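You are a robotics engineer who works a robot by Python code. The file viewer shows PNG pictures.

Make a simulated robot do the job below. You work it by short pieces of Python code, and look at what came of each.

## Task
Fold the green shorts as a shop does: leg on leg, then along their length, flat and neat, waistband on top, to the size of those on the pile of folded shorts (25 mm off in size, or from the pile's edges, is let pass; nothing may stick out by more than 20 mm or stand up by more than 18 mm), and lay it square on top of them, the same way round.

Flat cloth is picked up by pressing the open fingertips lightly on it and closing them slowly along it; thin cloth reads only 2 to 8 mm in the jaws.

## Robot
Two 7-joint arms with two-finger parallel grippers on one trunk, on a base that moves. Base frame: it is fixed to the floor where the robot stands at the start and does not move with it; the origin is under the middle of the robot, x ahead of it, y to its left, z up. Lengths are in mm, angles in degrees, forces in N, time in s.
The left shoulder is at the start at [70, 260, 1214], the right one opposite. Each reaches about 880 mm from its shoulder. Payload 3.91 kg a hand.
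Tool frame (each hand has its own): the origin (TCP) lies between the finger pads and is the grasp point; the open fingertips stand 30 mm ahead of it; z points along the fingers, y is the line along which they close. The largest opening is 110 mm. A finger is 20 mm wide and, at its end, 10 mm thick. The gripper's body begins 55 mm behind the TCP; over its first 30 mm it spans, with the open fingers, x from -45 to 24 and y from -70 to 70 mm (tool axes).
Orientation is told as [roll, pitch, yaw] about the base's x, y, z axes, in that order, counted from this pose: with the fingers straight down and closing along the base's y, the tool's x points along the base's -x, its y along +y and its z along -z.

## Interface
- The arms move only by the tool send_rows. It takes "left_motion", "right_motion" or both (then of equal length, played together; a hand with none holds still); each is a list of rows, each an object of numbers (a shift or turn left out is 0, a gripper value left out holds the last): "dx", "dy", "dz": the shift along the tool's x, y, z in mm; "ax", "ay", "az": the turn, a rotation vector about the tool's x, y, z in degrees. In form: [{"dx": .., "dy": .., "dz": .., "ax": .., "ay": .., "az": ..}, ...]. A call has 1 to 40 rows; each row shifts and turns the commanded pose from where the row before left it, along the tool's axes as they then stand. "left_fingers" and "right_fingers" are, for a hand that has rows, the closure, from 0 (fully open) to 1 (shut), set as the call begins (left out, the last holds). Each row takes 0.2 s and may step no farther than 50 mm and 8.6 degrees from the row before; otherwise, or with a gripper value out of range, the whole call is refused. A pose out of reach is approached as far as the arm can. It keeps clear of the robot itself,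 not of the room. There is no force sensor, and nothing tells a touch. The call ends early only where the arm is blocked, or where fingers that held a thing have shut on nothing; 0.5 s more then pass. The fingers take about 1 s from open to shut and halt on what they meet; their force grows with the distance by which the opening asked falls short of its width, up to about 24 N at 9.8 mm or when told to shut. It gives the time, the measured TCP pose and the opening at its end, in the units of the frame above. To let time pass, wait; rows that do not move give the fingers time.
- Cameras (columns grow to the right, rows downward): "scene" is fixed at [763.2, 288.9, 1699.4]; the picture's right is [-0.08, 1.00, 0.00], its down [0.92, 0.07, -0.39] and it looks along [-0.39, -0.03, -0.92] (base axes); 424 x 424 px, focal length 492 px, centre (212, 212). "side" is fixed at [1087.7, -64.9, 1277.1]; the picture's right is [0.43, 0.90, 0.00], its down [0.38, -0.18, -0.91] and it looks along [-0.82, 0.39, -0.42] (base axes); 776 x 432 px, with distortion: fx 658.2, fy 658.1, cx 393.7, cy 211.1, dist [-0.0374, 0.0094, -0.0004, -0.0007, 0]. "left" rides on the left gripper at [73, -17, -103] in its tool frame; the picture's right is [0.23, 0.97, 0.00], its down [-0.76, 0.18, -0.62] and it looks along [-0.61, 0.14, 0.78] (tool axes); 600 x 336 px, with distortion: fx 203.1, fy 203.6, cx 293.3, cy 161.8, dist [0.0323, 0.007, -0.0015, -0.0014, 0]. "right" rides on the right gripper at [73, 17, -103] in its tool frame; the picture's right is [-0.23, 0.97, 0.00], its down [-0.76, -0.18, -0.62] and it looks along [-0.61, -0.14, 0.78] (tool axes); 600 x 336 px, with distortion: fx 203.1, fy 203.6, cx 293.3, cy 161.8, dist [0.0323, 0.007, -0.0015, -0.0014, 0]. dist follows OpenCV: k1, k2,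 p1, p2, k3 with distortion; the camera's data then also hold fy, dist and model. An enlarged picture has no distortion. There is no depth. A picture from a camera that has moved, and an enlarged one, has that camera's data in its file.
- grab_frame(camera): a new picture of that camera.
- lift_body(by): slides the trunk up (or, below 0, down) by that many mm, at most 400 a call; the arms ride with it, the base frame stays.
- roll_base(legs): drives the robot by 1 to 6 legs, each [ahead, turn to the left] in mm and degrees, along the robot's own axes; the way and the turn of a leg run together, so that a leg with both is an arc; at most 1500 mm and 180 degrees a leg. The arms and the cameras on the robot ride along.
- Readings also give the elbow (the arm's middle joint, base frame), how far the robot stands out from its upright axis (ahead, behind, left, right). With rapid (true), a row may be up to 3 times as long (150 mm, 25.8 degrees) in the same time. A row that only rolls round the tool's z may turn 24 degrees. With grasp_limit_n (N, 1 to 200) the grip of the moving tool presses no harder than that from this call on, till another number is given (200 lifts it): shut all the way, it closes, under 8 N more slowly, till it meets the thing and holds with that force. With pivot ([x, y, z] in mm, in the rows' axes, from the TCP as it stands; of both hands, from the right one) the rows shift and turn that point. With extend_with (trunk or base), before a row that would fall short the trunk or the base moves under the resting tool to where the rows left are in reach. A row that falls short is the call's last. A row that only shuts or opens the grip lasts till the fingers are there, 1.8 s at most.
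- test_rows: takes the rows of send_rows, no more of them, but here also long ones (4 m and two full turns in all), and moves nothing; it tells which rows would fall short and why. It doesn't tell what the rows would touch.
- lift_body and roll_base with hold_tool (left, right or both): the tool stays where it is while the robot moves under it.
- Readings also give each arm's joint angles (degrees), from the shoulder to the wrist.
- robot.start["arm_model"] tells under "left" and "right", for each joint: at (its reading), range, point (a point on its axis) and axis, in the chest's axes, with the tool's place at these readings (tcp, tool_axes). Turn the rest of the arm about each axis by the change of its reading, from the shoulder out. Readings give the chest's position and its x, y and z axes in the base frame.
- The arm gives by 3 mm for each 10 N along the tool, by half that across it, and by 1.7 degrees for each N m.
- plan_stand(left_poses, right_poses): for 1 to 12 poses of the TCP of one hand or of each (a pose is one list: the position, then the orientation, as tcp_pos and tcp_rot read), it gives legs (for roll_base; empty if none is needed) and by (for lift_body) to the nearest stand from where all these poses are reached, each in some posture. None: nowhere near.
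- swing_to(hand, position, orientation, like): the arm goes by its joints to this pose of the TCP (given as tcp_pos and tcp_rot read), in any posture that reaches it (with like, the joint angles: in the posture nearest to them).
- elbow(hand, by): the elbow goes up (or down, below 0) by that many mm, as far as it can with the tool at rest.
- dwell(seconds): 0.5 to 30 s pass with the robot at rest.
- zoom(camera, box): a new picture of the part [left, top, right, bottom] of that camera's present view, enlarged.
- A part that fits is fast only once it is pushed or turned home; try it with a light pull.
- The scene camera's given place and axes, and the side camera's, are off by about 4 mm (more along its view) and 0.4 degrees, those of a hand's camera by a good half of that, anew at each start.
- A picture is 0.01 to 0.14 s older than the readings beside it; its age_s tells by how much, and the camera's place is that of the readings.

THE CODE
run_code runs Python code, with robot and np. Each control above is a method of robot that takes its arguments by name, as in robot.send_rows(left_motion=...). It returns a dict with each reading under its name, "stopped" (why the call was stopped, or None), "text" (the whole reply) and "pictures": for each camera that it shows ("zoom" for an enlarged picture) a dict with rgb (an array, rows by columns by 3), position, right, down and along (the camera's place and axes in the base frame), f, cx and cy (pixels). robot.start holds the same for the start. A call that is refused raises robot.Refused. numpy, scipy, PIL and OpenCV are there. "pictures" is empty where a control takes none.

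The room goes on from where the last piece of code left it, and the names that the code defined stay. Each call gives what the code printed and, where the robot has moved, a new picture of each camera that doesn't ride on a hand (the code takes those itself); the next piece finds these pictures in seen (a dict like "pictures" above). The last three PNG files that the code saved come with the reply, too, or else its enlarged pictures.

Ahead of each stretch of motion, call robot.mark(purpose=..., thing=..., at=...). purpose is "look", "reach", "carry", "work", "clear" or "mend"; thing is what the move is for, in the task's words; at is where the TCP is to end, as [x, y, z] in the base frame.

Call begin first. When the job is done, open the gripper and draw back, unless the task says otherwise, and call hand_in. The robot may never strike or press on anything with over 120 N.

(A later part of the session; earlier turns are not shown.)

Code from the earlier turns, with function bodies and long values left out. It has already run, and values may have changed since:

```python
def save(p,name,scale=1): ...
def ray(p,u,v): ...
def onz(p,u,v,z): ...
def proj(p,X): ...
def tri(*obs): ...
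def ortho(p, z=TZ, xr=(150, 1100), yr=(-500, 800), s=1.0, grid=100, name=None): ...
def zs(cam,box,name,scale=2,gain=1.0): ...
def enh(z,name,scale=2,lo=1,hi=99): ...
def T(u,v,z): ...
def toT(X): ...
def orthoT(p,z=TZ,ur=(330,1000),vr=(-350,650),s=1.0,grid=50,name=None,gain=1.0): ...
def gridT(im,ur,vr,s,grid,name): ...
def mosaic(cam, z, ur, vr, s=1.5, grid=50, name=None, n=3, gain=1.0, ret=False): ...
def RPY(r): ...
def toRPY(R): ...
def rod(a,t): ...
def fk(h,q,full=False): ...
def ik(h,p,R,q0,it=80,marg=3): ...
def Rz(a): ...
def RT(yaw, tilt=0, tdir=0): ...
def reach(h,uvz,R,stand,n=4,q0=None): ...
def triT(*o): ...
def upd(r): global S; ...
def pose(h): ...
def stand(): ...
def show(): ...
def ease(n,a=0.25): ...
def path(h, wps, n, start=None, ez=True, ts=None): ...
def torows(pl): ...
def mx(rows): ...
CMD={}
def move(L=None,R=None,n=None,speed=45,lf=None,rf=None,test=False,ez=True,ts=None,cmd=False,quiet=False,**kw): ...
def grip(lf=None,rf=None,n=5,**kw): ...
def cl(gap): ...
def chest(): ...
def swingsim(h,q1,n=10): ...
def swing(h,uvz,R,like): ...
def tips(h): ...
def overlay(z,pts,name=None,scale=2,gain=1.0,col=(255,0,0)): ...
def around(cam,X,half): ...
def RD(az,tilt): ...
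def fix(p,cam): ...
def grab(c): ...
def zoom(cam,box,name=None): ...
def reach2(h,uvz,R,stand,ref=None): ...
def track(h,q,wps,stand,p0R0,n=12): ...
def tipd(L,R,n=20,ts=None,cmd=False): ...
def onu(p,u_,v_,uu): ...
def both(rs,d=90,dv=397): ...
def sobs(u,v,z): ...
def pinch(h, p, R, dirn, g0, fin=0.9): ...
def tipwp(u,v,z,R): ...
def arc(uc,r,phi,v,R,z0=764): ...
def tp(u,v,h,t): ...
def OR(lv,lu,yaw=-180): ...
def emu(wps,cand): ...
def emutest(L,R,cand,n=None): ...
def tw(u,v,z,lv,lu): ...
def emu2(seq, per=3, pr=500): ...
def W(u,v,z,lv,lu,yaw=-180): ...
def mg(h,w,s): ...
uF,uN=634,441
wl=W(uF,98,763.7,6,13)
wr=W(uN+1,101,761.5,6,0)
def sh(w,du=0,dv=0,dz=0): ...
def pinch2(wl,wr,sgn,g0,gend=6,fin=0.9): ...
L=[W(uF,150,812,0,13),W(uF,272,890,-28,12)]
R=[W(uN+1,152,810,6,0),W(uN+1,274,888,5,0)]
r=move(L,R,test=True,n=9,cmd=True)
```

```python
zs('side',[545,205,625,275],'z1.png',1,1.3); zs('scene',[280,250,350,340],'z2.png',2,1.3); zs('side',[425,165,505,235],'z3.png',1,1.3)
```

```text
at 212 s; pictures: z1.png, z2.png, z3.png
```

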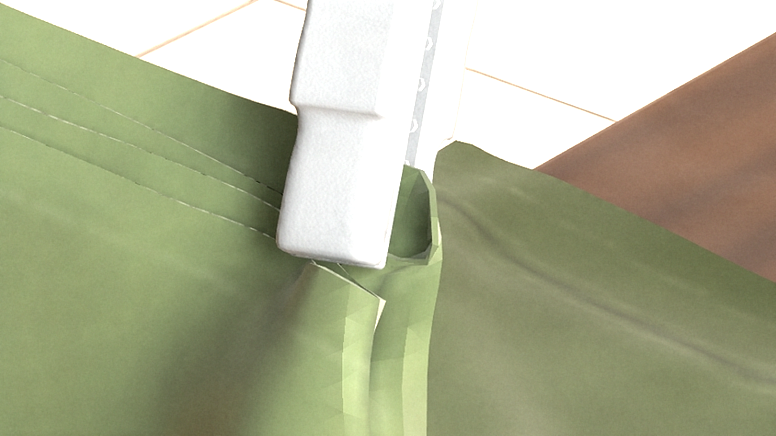

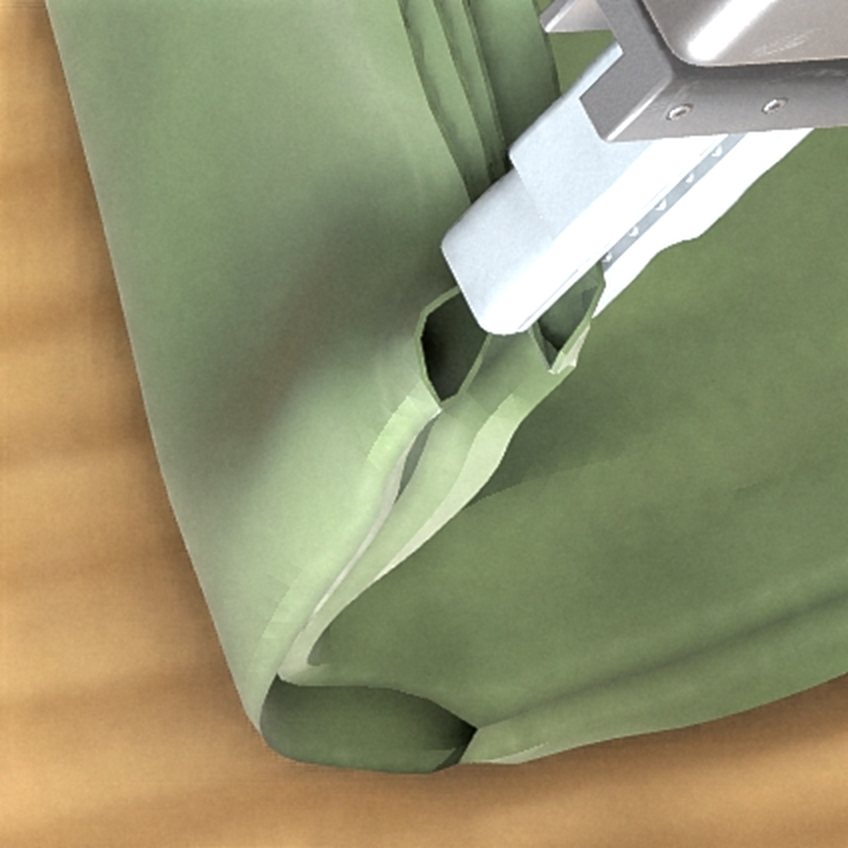

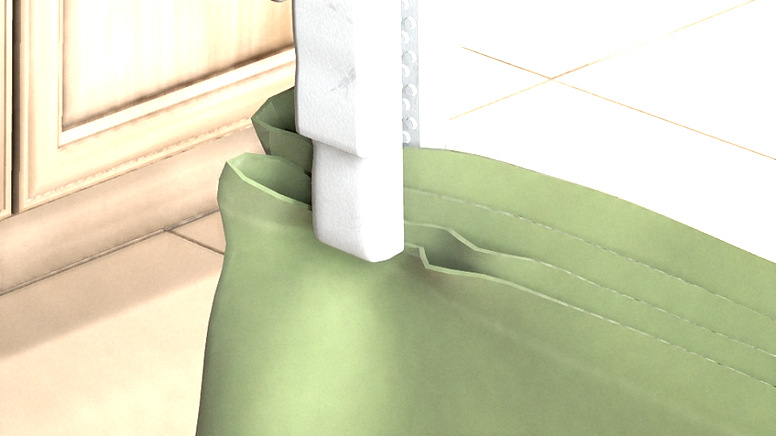

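```python
r=upd(robot.roll_base(legs=[[0,39.5]],hold_tool='both')); show(); print(r['text'][:300])
for h in ('left','right'): print(h,toT(pose(h)[0]-CMD[h][0]).round(1))
zs('side',[340,180,700,420],'z1.png',1,1.2); zs('side',[545,205,625,275],'z2.png',1,1.3)
```

```text
t 218.9 stopped None stand [  37.9  262.6   22.5 1189.4]
left T [627.5 285.  916. ] z [ 21. -46. -86.] x [98. 10. 18.] gap 3.8 q [93.3, -15.4, -109.1, 59.1, -43.3, 17.1, -25.1] elb [ 383.  548. 1200.]
right T [441.9 270.2 917.4] z [   1.    9. -100.] x [100.   0.   1.] gap 4.9 q [103.0, 23.2, -109.9, 135.9, -67.7, -5.6, 42.3] elb [ 573.   71. 1260.]
time: 218.9
left_tcp_pos: [511.7, 461.6, 916.0]
left_tcp_rot: [28.4, 10.6, -156.5]
left_finger_gap: 3.8
left_joint angles: [93.3, -15.4, -109.1, 59.1, -43.3, 17.1, -25.1]
left_elbow: [199.0, 638.0, 1200.0]
right_tcp_pos: [339.3, 391.3, 917.4]
right_tcp_rot: [-5.1, 0.3, -162.3]
right_finger_gap: 4.9

left [-0.3 -0.8  0.1]
right [-0.1 -1.2 -0.5]
at 219 s; pictures: scene, side, z1.png, z2.png
```

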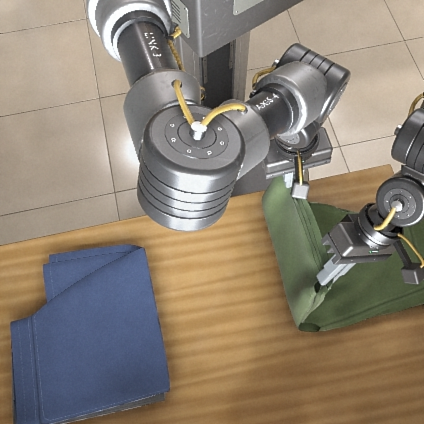

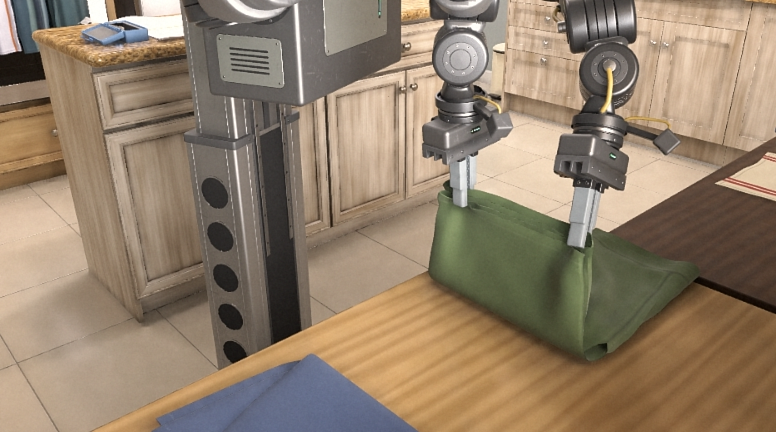

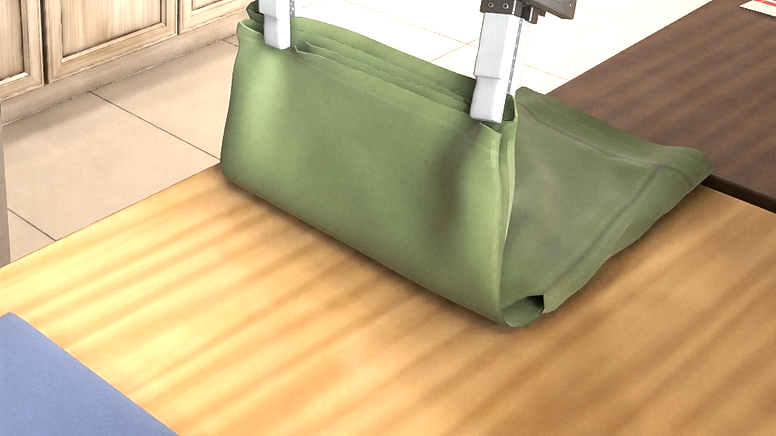

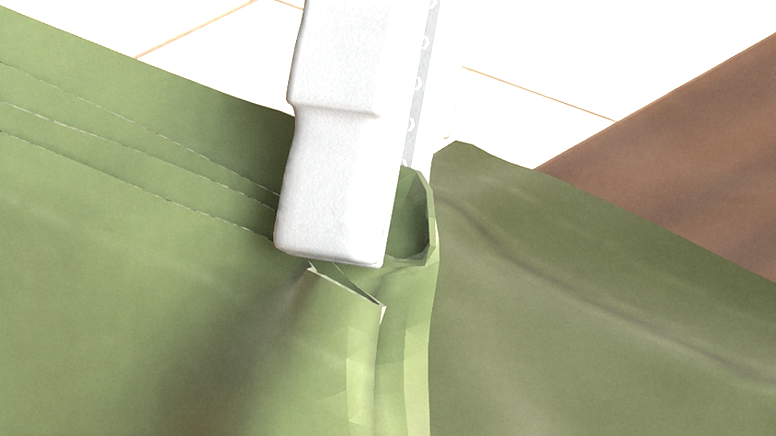

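```python
L=[W(uF,350,850,-30,11),W(uF,412,802,-32,10)]
R=[W(uN+1,352,848,-6,0),W(uN+1,414,798,-14,0)]
r=move(L,R,test=True,n=8)
if 'every row' in r['text']:
    move(L,R,n=8)
    zs('side',[400,180,720,400],'z1.png',1,1.2); mosaic('scene',775,(360,800),(150,620),s=2,name='m1.png',grid=50); save(grab('left'),'l.png',2)
```

```text
8 [26.3  3.1] every row is in reach
rows 8
t 221.0 stopped None stand [  37.9  262.6   22.5 1190. ]
left T [628.4 427.9 826.8] z [ 18. -52. -84.] x [98.  9. 15.] gap 3.8 q [84.4, -1.1, -114.8, 56.7, -35.6, 24.5, -39.7] elb [ 364.  641. 1140.]
right T [442.1 421.1 827.7] z [  0. -24. -97.] x [100.  -0.   0.] gap 4.9 q [94.9, -12.3, -120.7, 88.0, -70.4, 13.2, 31.1] elb [ 497.  287. 1206.]
at 221 s; pictures: scene, side, z1.png, m1.png, l.png
```

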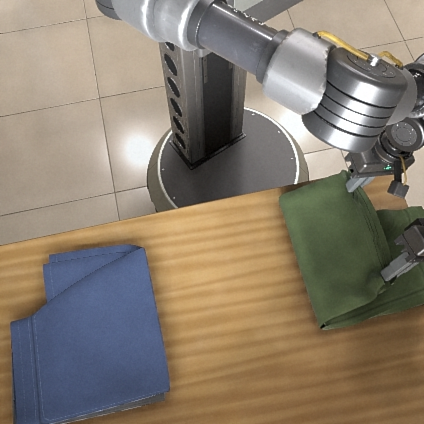

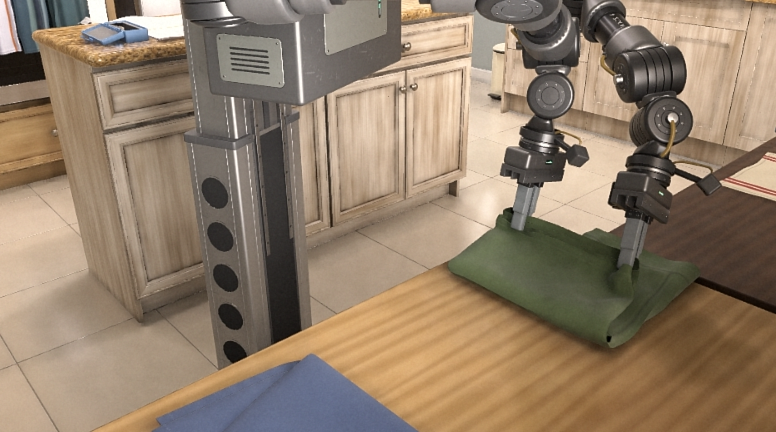

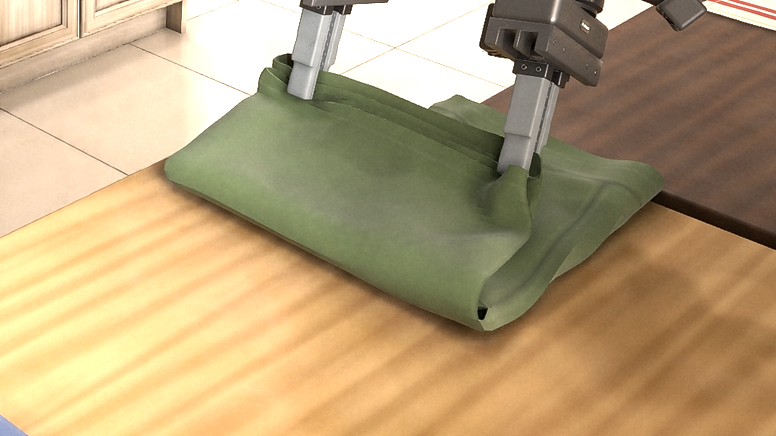

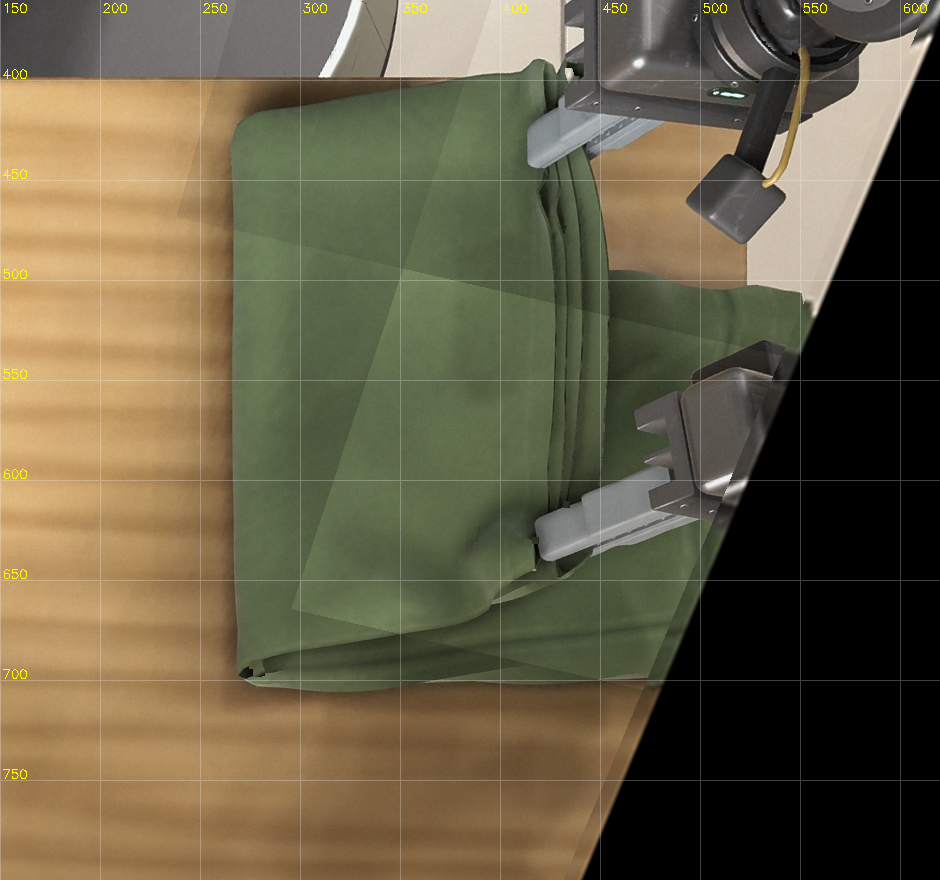

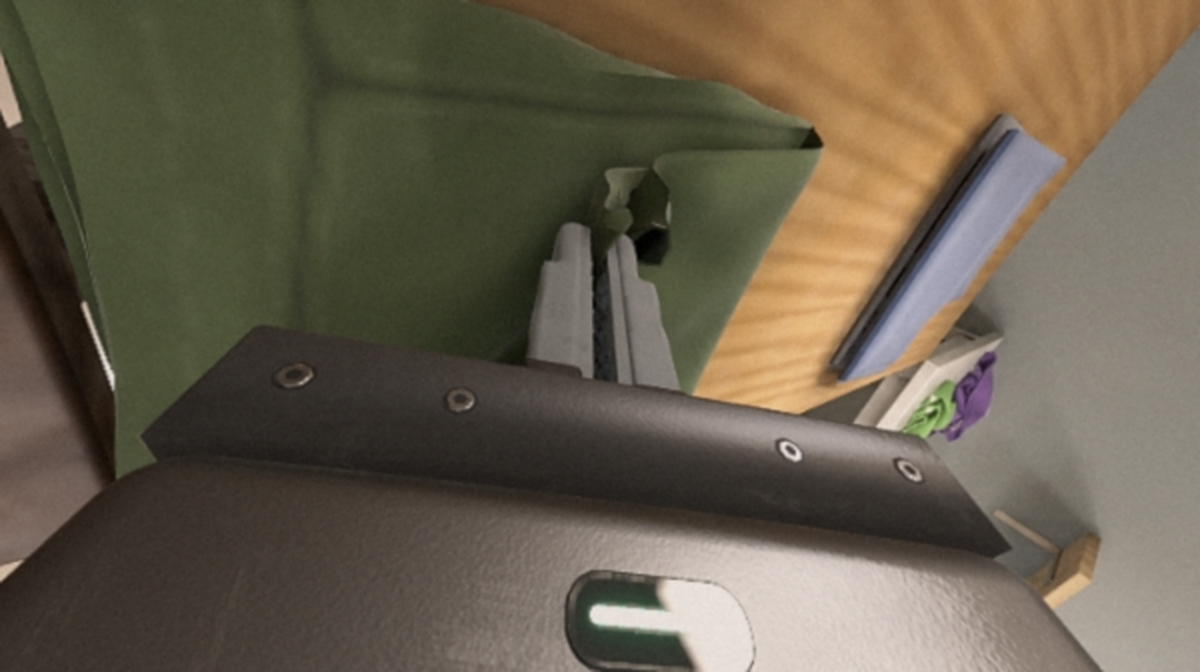

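```python
L1=[W(uF+1,431,781,-36,9)]; R1=[W(uN+1,433,775,-17,0)]
L2=[W(uF+1,460,786,-36,9),W(uF,478,830,-32,9)]; R2=[W(uN+1,462,778,-12,0),W(uN+3,474,825,-6,0)]
r=move(L1+L2,R1+R2,test=True,n=12)
if 'every row' in r['text']:
    move(L1,R1,n=4,cmd=True)
    robot.mark(purpose='clear',thing='hems of the green shorts',at=list(T(*L2[-1][0])))
    grip(cl(18),cl(18),n=2)
    move(L2,R2,n=6,cmd=True)
    zs('side',[420,200,720,380],'z1.png',1,1.2); mosaic('scene',775,(360,800),(150,620),s=2,name='m1.png',grid=50); save(grab('left'),'l.png',2)
```

```text
12 [12.9  1.9] every row is in reach
rows 4
t 222.3 stopped None stand [  37.9  262.6   22.5 1190. ]
left T [629.5 448.8 805.5] z [ 15. -58. -80.] x [99.  9. 13.] gap 3.8 q [81.1, -0.4, -115.9, 50.2, -33.0, 31.7, -43.4] elb [ 359.  645. 1118.]
right T [441.7 441.8 804. ] z [  0. -29. -96.] x [100.  -0.   0.] gap 4.9 q [91.7, -18.6, -124.6, 76.6, -71.5, 17.1, 26.2] elb [ 471.  317. 1183.]
rows 6
t 224.7 stopped None stand [  37.9  262.6   22.5 1189.9]
left T [628.2 493.9 855.8] z [ 16. -53. -84.] x [99.  9. 13.] gap 17.8 q [88.0, 4.8, -115.6, 57.2, -37.5, 31.2, -43.0] elb [ 353.  678. 1164.]
right T [443.2 476.9 854.9] z [ -0. -10. -99.] x [100.   0.  -0.] gap 17.8 q [96.9, -13.6, -116.5, 83.6, -68.0, 12.7, 29.1] elb [ 490.  294. 1220.]
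at 225 s; pictures: scene, side, z1.png, m1.png, l.png
```

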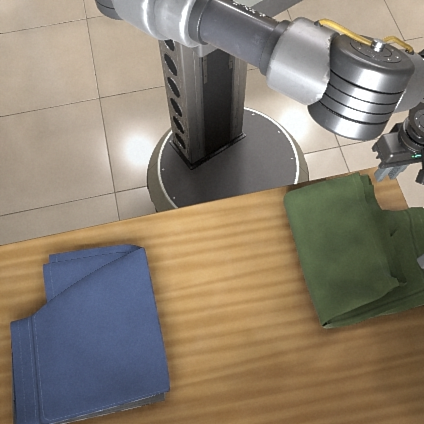

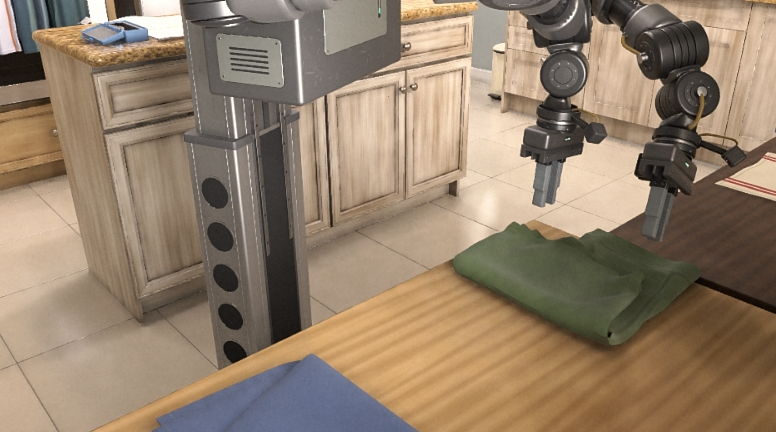

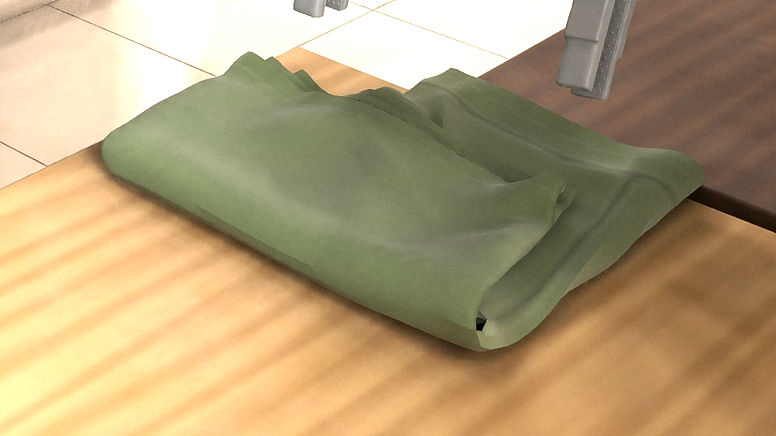

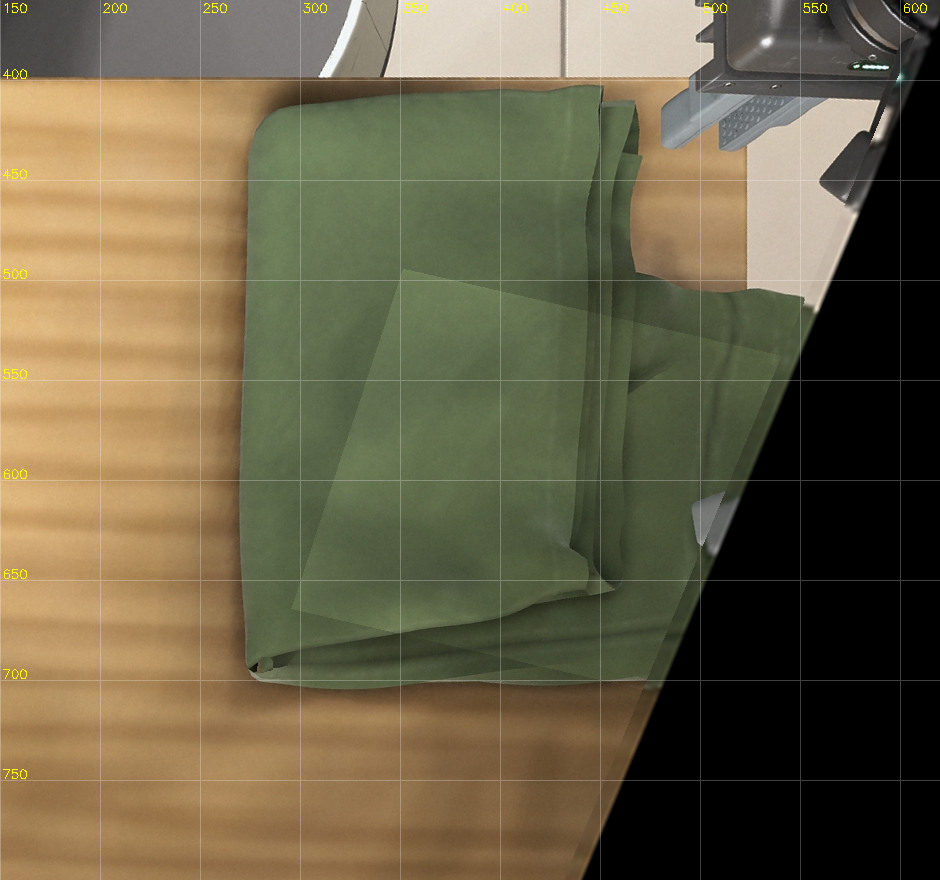

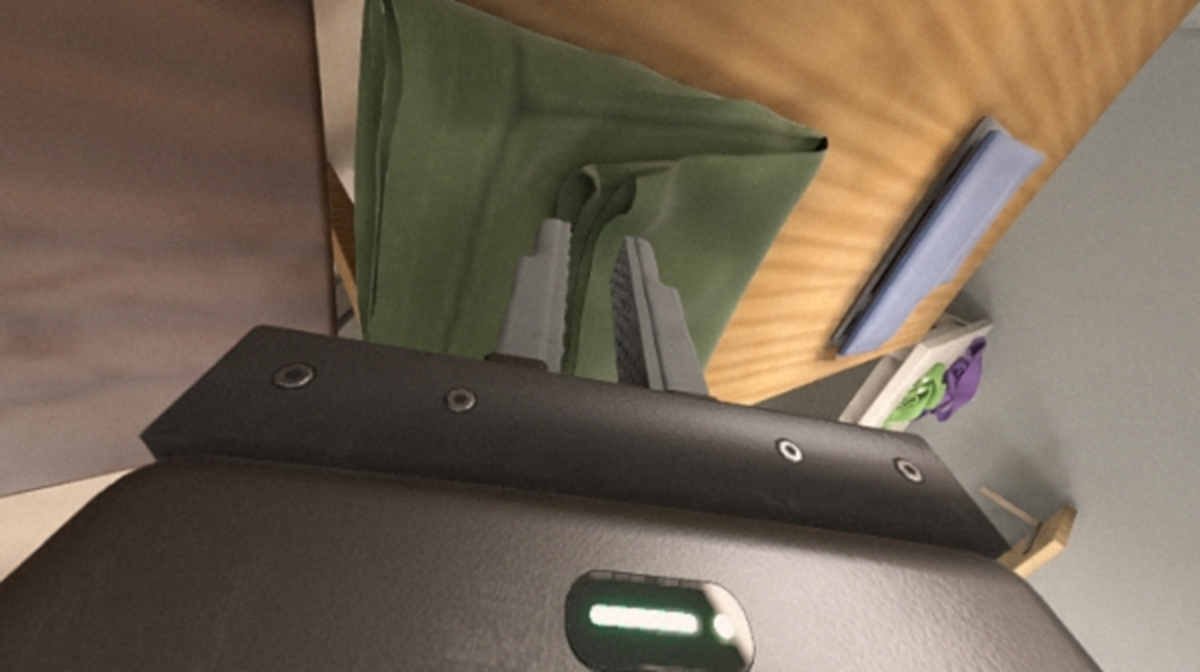

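```python
gF,gN=670,462; dU=46
def lay(S4,lF=(-25,-30,-35),lN=(-10,-12,-16),luF=8,luN=0):
    return [(S4,W(gF+dU,-330,1040,lF[0],luF),W(gN+dU,-330,1040,lN[0],luN)),
            (S4,W(gF+dU,-320,1000,lF[0],luF),W(gN+dU,-320,1000,lN[0],luN)),
            (S4,W(gF+dU,-220,925,lF[1],luF),W(gN+dU,-220,925,lN[1],luN)),
            (S4,W(gF+dU,-52,800,lF[2],luF),W(gN+dU,-52,800,lN[2],luN)),
            (S4,W(gF+dU,-10,805,lF[2],luF),W(gN+dU,-10,805,-10,luN))]
for cz in (1190,1260,1330):
    S3=(38,263,-10,1190); S3b=(38,263,-10,cz); S4=(195,153,-35,cz)
    seq=[(S3,W(gF,290,830,10,10),W(gN,290,830,10,0)),(S3,W(gF,290,765,10,10),W(gN,290,765,10,0)),
         (S3b,W(gF,300,1050,-15,10),W(gN,300,1050,0,0))]+lay(S4)
    print(cz); emu2(seq,pr=700)
    print([(mg('left',l,s),mg('right',r,s)) for s,l,r in seq[1:]])
```

```text
1190
every row is in reach
[((15, 2, -69), (15, -8, -67)), ((20, 24, -64), (8, -15, -68)), ((8, -15, -64), (12, 20, -72)), ((12, -11, -70), (13, 20, -71)), ((30, 12, -54), (15, 7, -69)), ((32, 39, -52), (2, -21, -75)), ((27, 46, -52), (2, -21, -73))]
1260
every row is in reach
[((15, 2, -69), (15, -8, -67)), ((23, 26, -61), (7, -16, -68)), ((10, -13, -68), (14, 21, -70)), ((13, -10, -67), (15, 20, -69)), ((34, 11, -50), (15, 6, -69)), ((41, 38, -42), (3, -20, -78)), ((35, 44, -41), (3, -20, -76))]
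1330
every row is in reach
[((15, 2, -69), (15, -8, -67)), ((25, 26, -59), (5, -18, -69)), ((10, -13, -64), (15, 21, -69)), ((12, -11, -65), (16, 19, -68)), ((34, 11, -47), (15, 6, -69)), ((52, 35, -31), (5, -18, -79)), ((46, 37, -38), (5, -18, -79))]
at 225 s; pictures: scene, side
```

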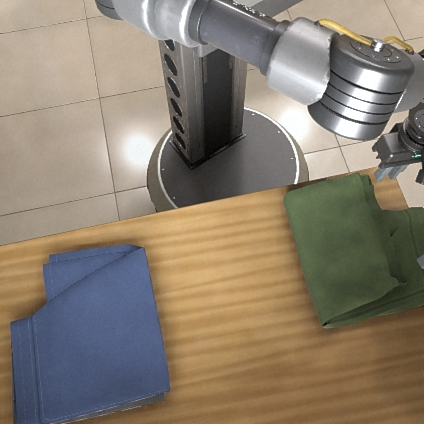

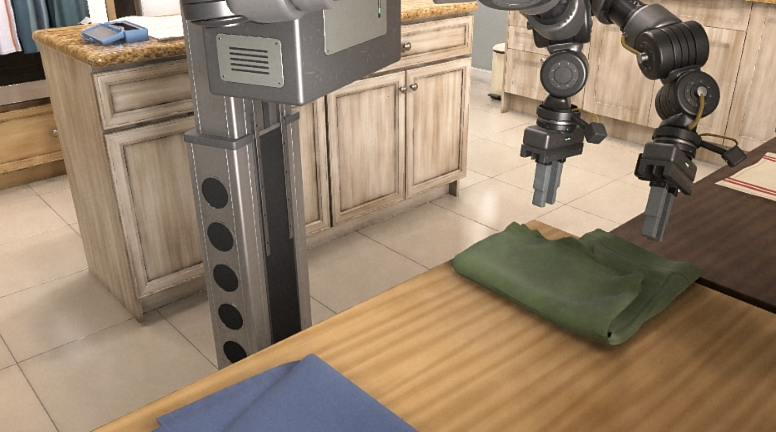

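```python
robot.mark(purpose='reach',thing='fold edge of the folded green shorts',at=list(T(gF,288,797)))
upd(robot.roll_base(legs=[[0,-28]])); show()
L=[W(gF,290,815,10,9)]; R=[W(gN,293,815,10,0)]
r=move(L,R,test=True)
if 'every row' in r['text']:
    move(L,R,lf=cl(58),rf=cl(58))
    save(grab('left'),'l.png',2); save(grab('right'),'r.png',2); zs('side',[420,200,720,380],'z1.png',1,1.2)
```

```text
t 226.8 stopped None stand [  40.1  262.4   -5.4 1190. ]
left T [667.9 190.5 855.6] z [-11. -54. -84.] x [ 91. -39.  13.] gap 17.8 q [88.0, 4.5, -115.8, 56.7, -37.6, 31.6, -43.1] elb [ 510.  481. 1164.]
right T [496.5 262.4 854.9] z [ -5.  -9. -99.] x [ 88. -47.  -0.] gap 17.8 q [96.9, -13.6, -116.5, 83.3, -68.1, 12.9, 28.9] elb [ 451.   79. 1219.]
7 [16.   8.4] every row is in reach
rows 7
t 228.7 stopped None stand [  40.1  262.4   -5.4 1190. ]
left T [665.4 285.1 845. ] z [ 15.  18. -97.] x [99. -3. 15.] gap 57.8 q [94.4, -6.2, -125.5, 60.8, -67.5, 9.5, -15.9] elb [ 498.  415. 1201.]
right T [462.5 288.1 844.8] z [ -0.  18. -98.] x [100.   0.  -0.] gap 57.8 q [95.0, -6.1, -115.1, 98.5, -54.0, 0.0, 8.1] elb [ 460.   30. 1209.]
at 229 s; pictures: scene, side, l.png, r.png, z1.png
```

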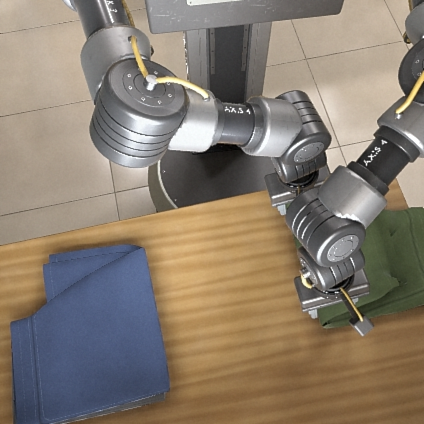

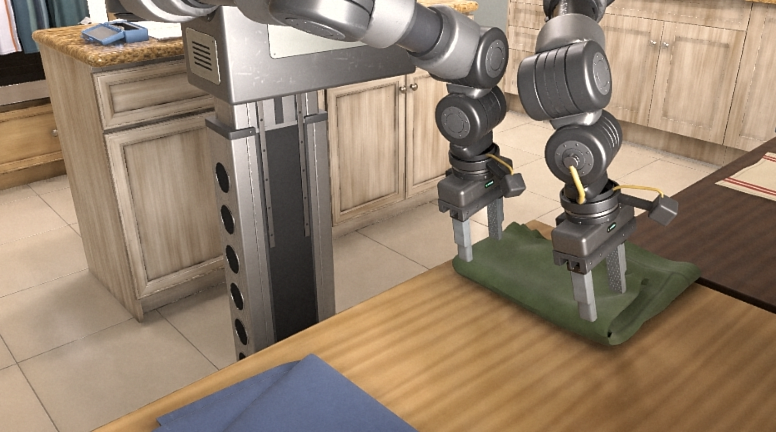

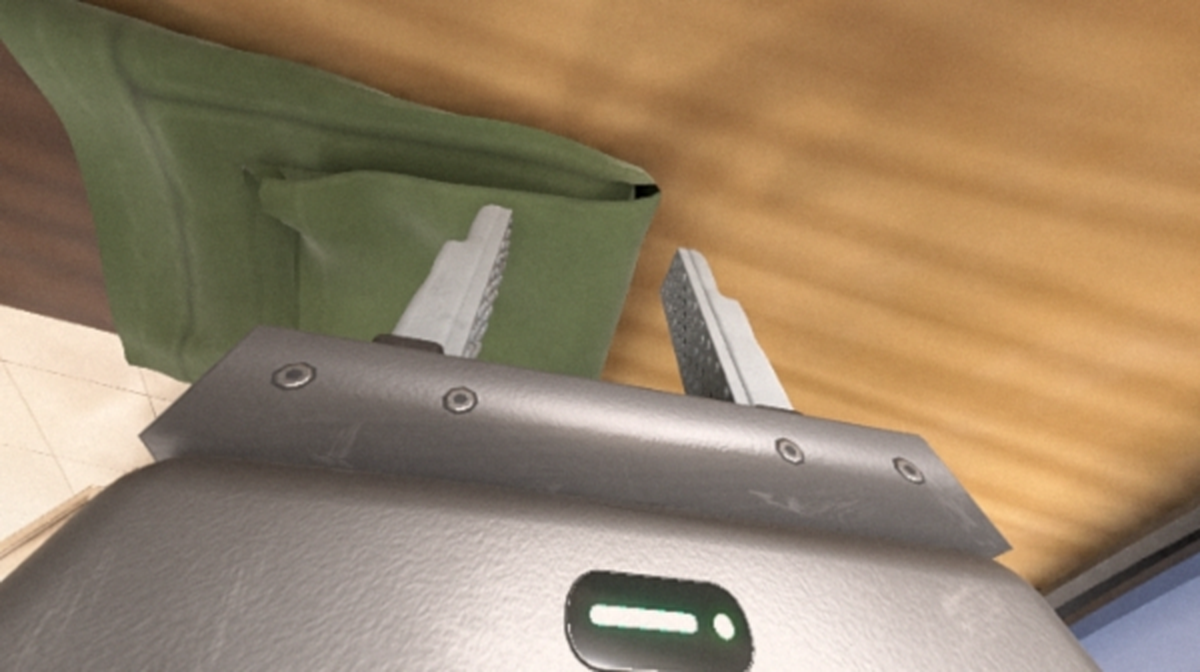

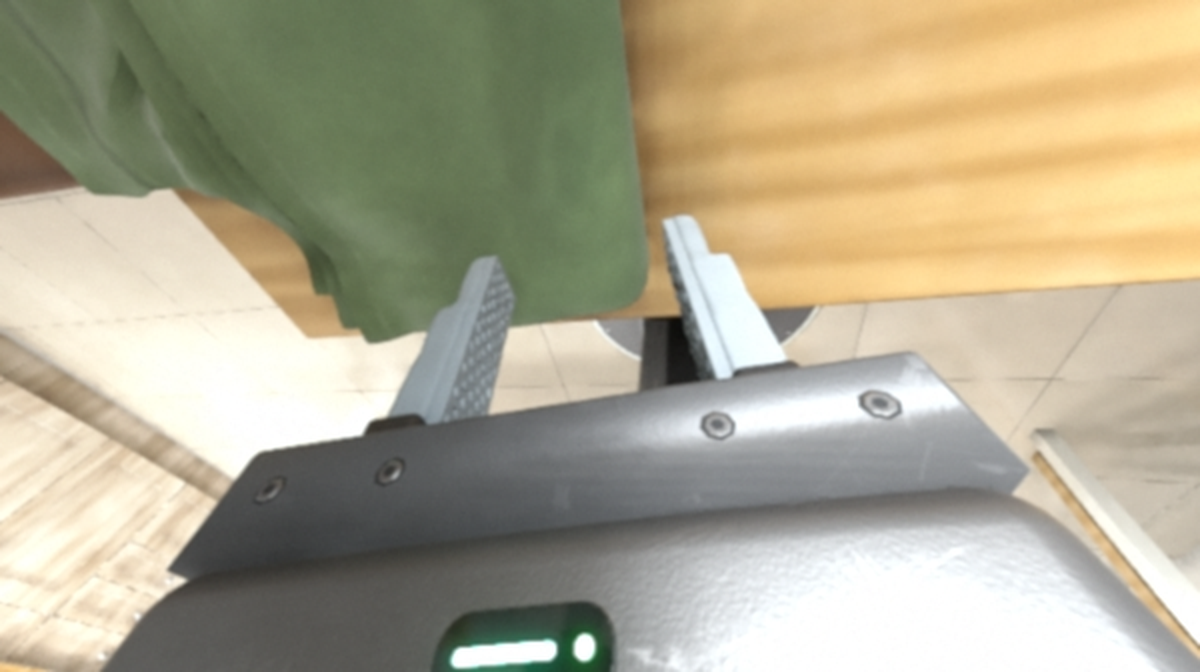

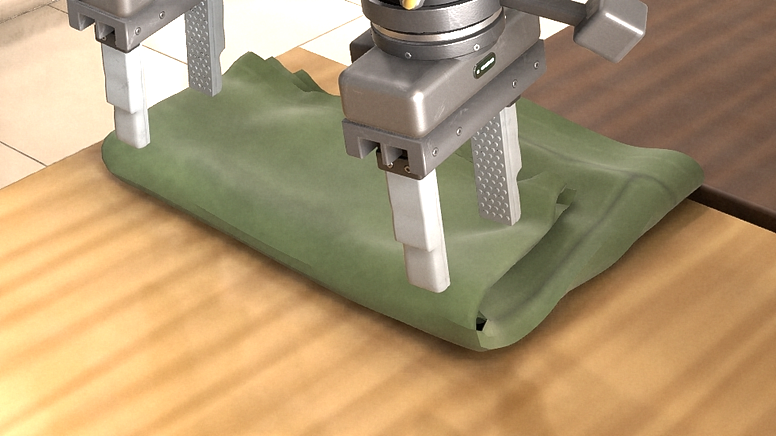

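```python
pl=grab('left'); pr=grab('right'); ps=grab('side')
for p,pts in ((pl,[(655,205),(630,280),(606,365),(500,192)]),(pr,[(622,10),(632,120),(645,240),(630,303)])):
    for x,y in pts: print([toT(onz(p,x/2,y/2,z)).round() for z in (772,780)])
print(triT((pl,646/2,192/2),(ps,420+481*300/776,200+180/2+(323-218)*300/776)))
```

```text
[array([686., 268., 772.]), array([688., 269., 780.])]
[array([650., 269., 772.]), array([653., 270., 780.])]
[array([598., 268., 772.]), array([604., 269., 780.])]
[array([674., 338., 772.]), array([676., 335., 780.])]
[array([528., 272., 772.]), array([528., 272., 780.])]
[array([495., 274., 772.]), array([497., 273., 780.])]
[array([444., 276., 772.]), array([448., 275., 780.])]
[array([408., 289., 772.]), array([414., 287., 780.])]
(array([691.8, 274.1, 787.7]), [1.4, 1.4])
at 229 s; pictures: none, as the robot has not moved
```

```python
gF=666
wl=W(gF,287,766.2,10,9); wr=W(gN,293.5,764.6,10,0)
move([wl],[wr],n=5,cmd=True)
for h in ('left','right'): print(h,toT(pose(h)[0]-CMD[h][0]).round(1),[toT(t).round(1) for t in tips(h)])
zs('side',[420,220,680,380],'z1.png',1,1.2); save(grab('left'),'l.png',2); save(grab('right'),'r.png',2)
```

```text
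rows 5
t 230.6 stopped None stand [  40.1  262.4   -5.4 1196.7]
left T [661.2 281.8 797.4] z [ 16.  17. -97.] x [99. -3. 15.] gap 57.4 q [88.1, -8.1, -127.9, 55.3, -64.1, 7.3, -17.0] elb [ 493.  404. 1166.]
right T [462.5 288.7 796.4] z [  0.  17. -99.] x [100.   0.   0.] gap 57.8 q [89.2, -7.9, -119.9, 93.2, -50.5, -3.2, 4.3] elb [ 459.   40. 1176.]
OFF left [-0.1 -0.1  2. ]
OFF right [0.5 0.4 2.3]
left [-0.1 -0.1  2. ] [array([656. , 315.5, 771.7]), array([675.7, 315. , 774.8]), array([656.1, 259. , 761.7]), array([675.8, 258.5, 764.8])]
right [0.5 0.4 2.3] [array([452.4, 322.3, 771.7]), array([472.4, 322.3, 771.8]), array([452.6, 265.3, 761.9]), array([472.6, 265.4, 761.9])]
at 231 s; pictures: scene, side, z1.png, l.png, r.png
```

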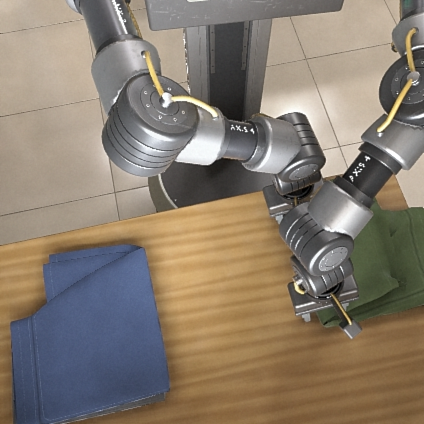

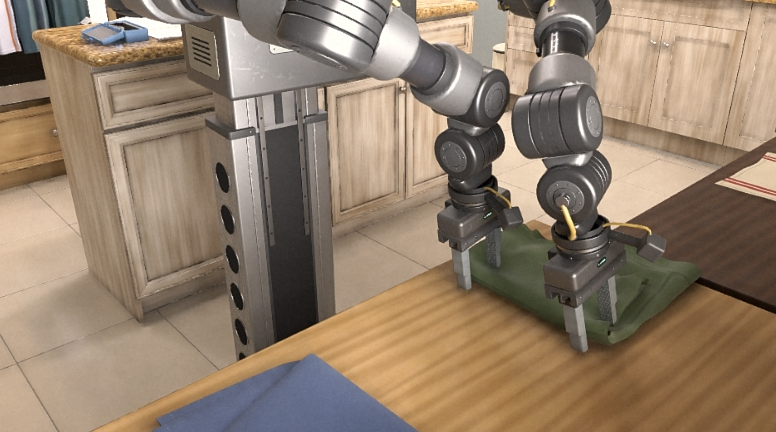

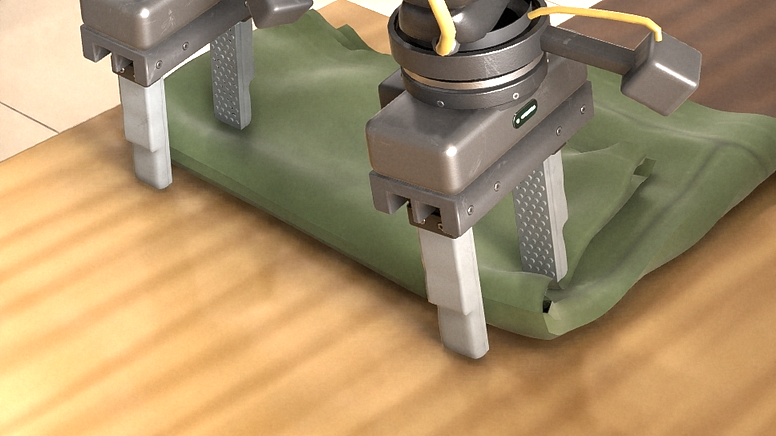

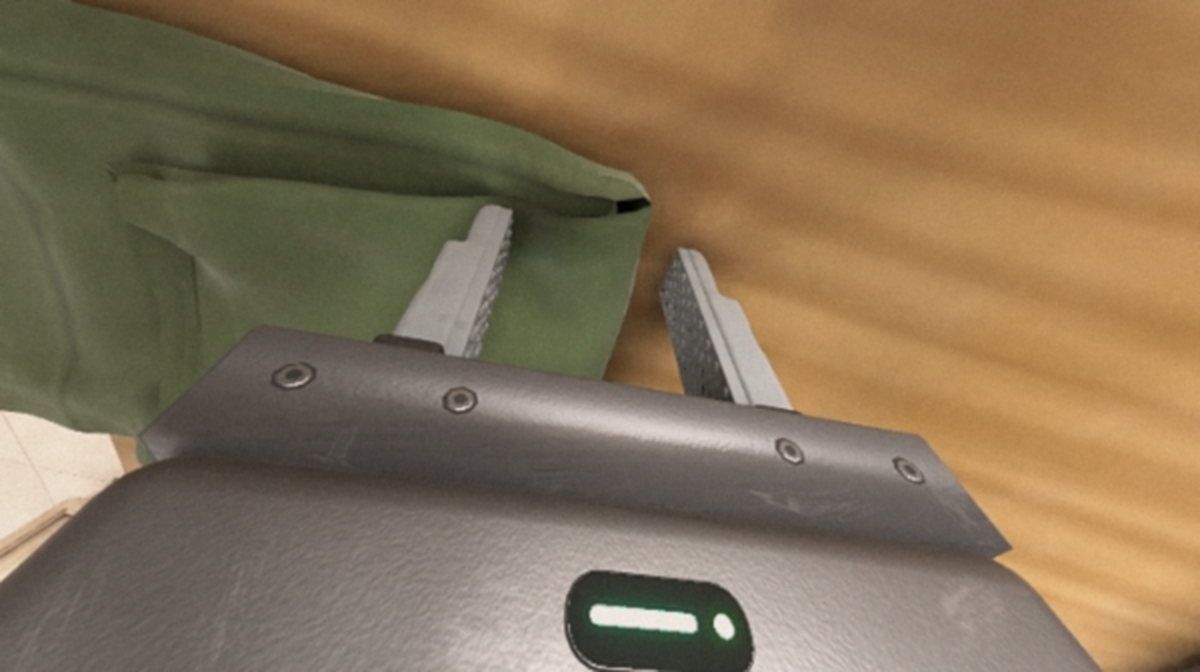

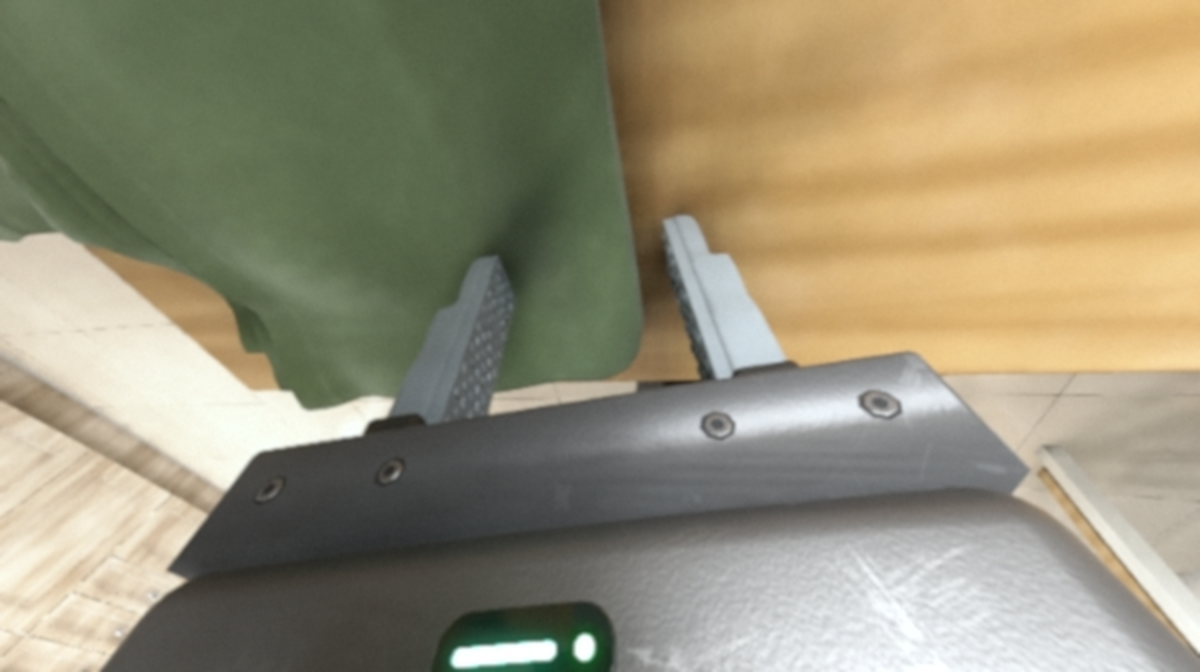

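```python
g0=58;g1=34
a=0.9*(g0-g1)/2; b=0.9*(g0-11)/2
move([sh(wl,0,a,0.5)],[sh(wr,0,a,0.5)],n=2,cmd=True,quiet=True,lf=cl(g1),rf=cl(g1))
move([sh(wl,0,b,2)],[sh(wr,0,b,2)],n=2,cmd=True,quiet=True,lf=1,rf=1); show()
zs('side',[420,220,680,380],'z1.png',1,1.2); save(grab('left'),'l.png',2); save(grab('right'),'r.png',2)
```

```text
t 233.5 stopped None stand [  40.1  262.4   -5.4 1196.7]
left T [660.5 303.8 799.8] z [ 16.  17. -97.] x [99. -3. 16.] gap 9.0 q [89.1, -4.4, -127.2, 60.3, -63.8, 5.1, -16.5] elb [ 501.  426. 1172.]
right T [462.3 310.6 800.6] z [  1.  18. -98.] x [100.  -0.   1.] gap 10.1 q [89.0, -10.5, -118.8, 90.7, -51.2, -2.6, 5.1] elb [ 456.   58. 1175.]
at 235 s; pictures: scene, side, z1.png, l.png, r.png
```

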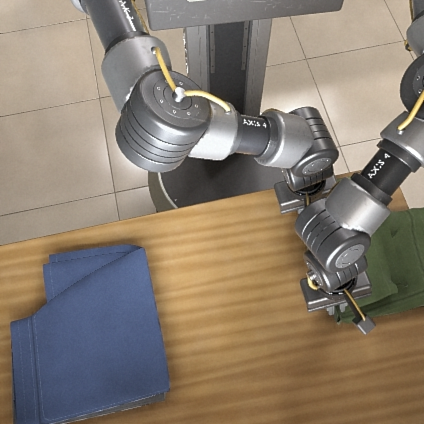

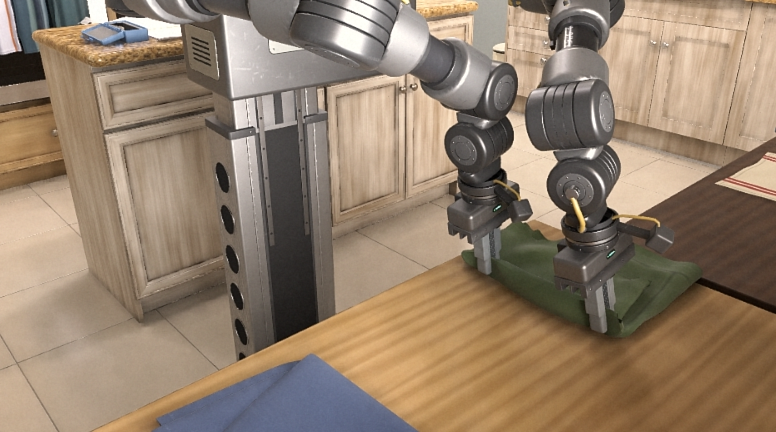

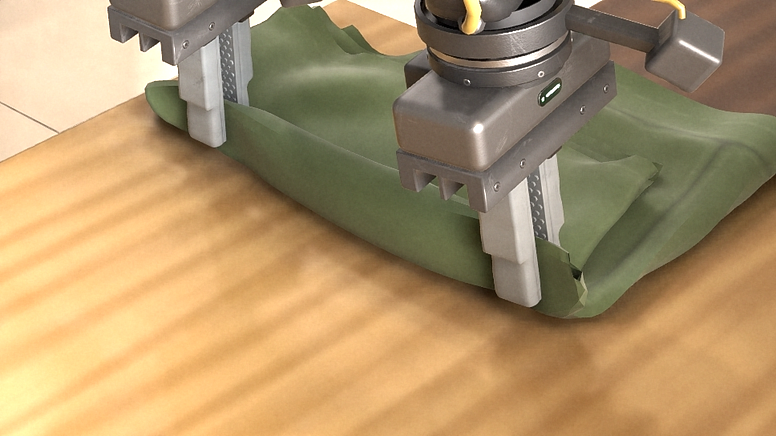

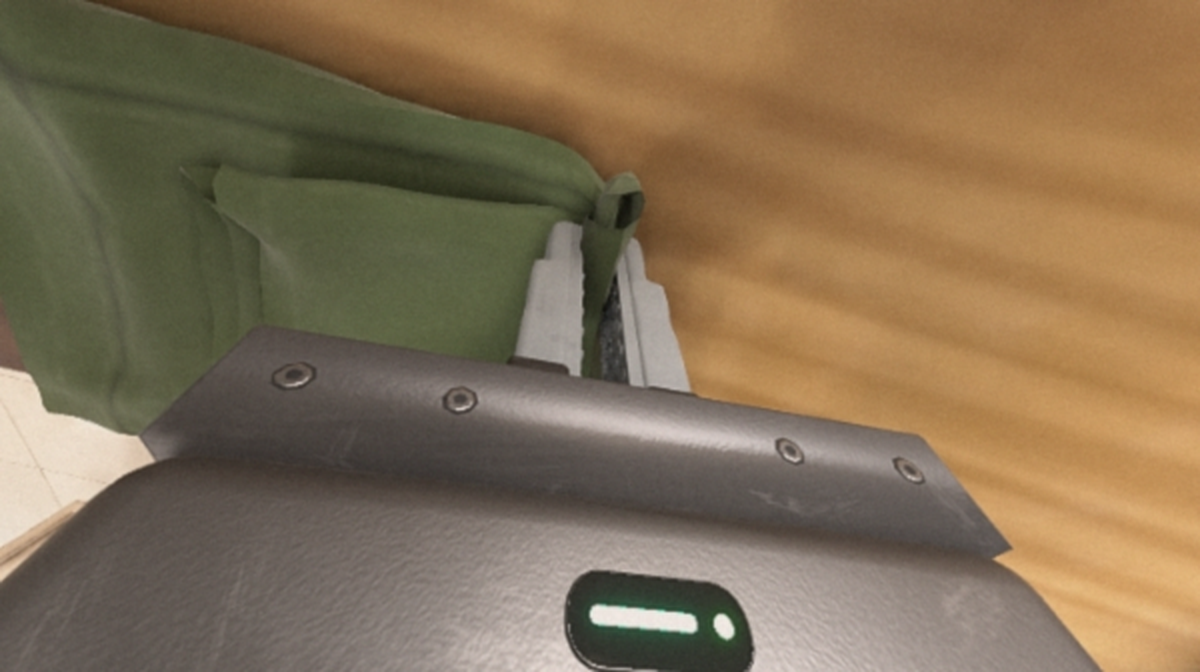

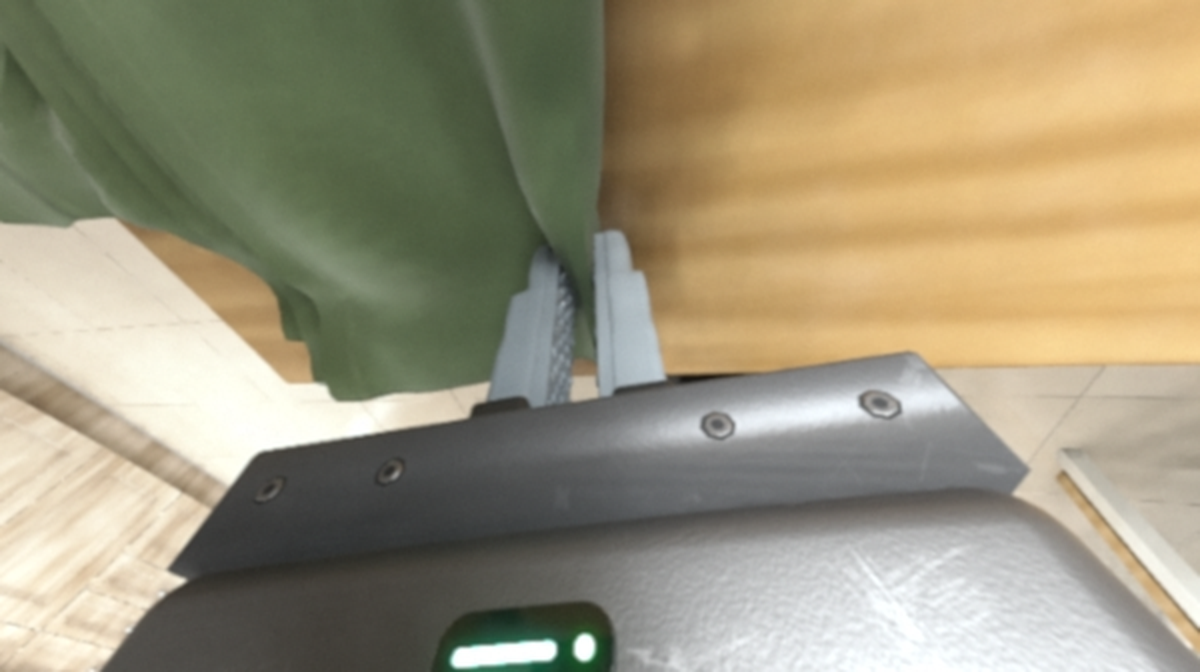

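```python
robot.mark(purpose='carry',thing='folded green shorts onto the pile',at=list(T(gF+dU,-40,825)))
L=[W(gF,310,860,4,9),W(gF,285,1050,-10,9)]; R=[W(gN,314,858,6,0),W(gN,285,1048,0,0)]
print(tipd(L,R,8,cmd=True))
r=move(L,R,test=True,n=12,cmd=True)
if 'every row' in r['text']:
    move(L,R,n=12,cmd=True)
    zs('side',[400,60,720,380],'z1.png',1,1.2); save(grab('left'),'l.png',2); save(grab('right'),'r.png',2)
```

```text
[204. 204. 204. 204. 204. 204. 204. 204. 204.]
12 [28.3  2.1] every row is in reach
rows 12
t 237.8 stopped None stand [  40.1  262.4   -5.4 1189.1]
left T [ 661.9  290.2 1079. ] z [ 15. -17. -97.] x [99.  3. 15.] gap 8.6 q [115.5, 12.0, -107.6, 79.3, -70.0, 20.9, -13.2] elb [ 480.  533. 1342.]
right T [ 462.7  285.7 1077.9] z [  -0.    0. -100.] x [100.  -0.  -0.] gap 7.6 q [124.4, -8.1, -102.4, 97.3, -67.6, 31.6, 12.4] elb [ 398.   51. 1393.]
at 239 s; pictures: scene, side, z1.png, l.png, r.png
```

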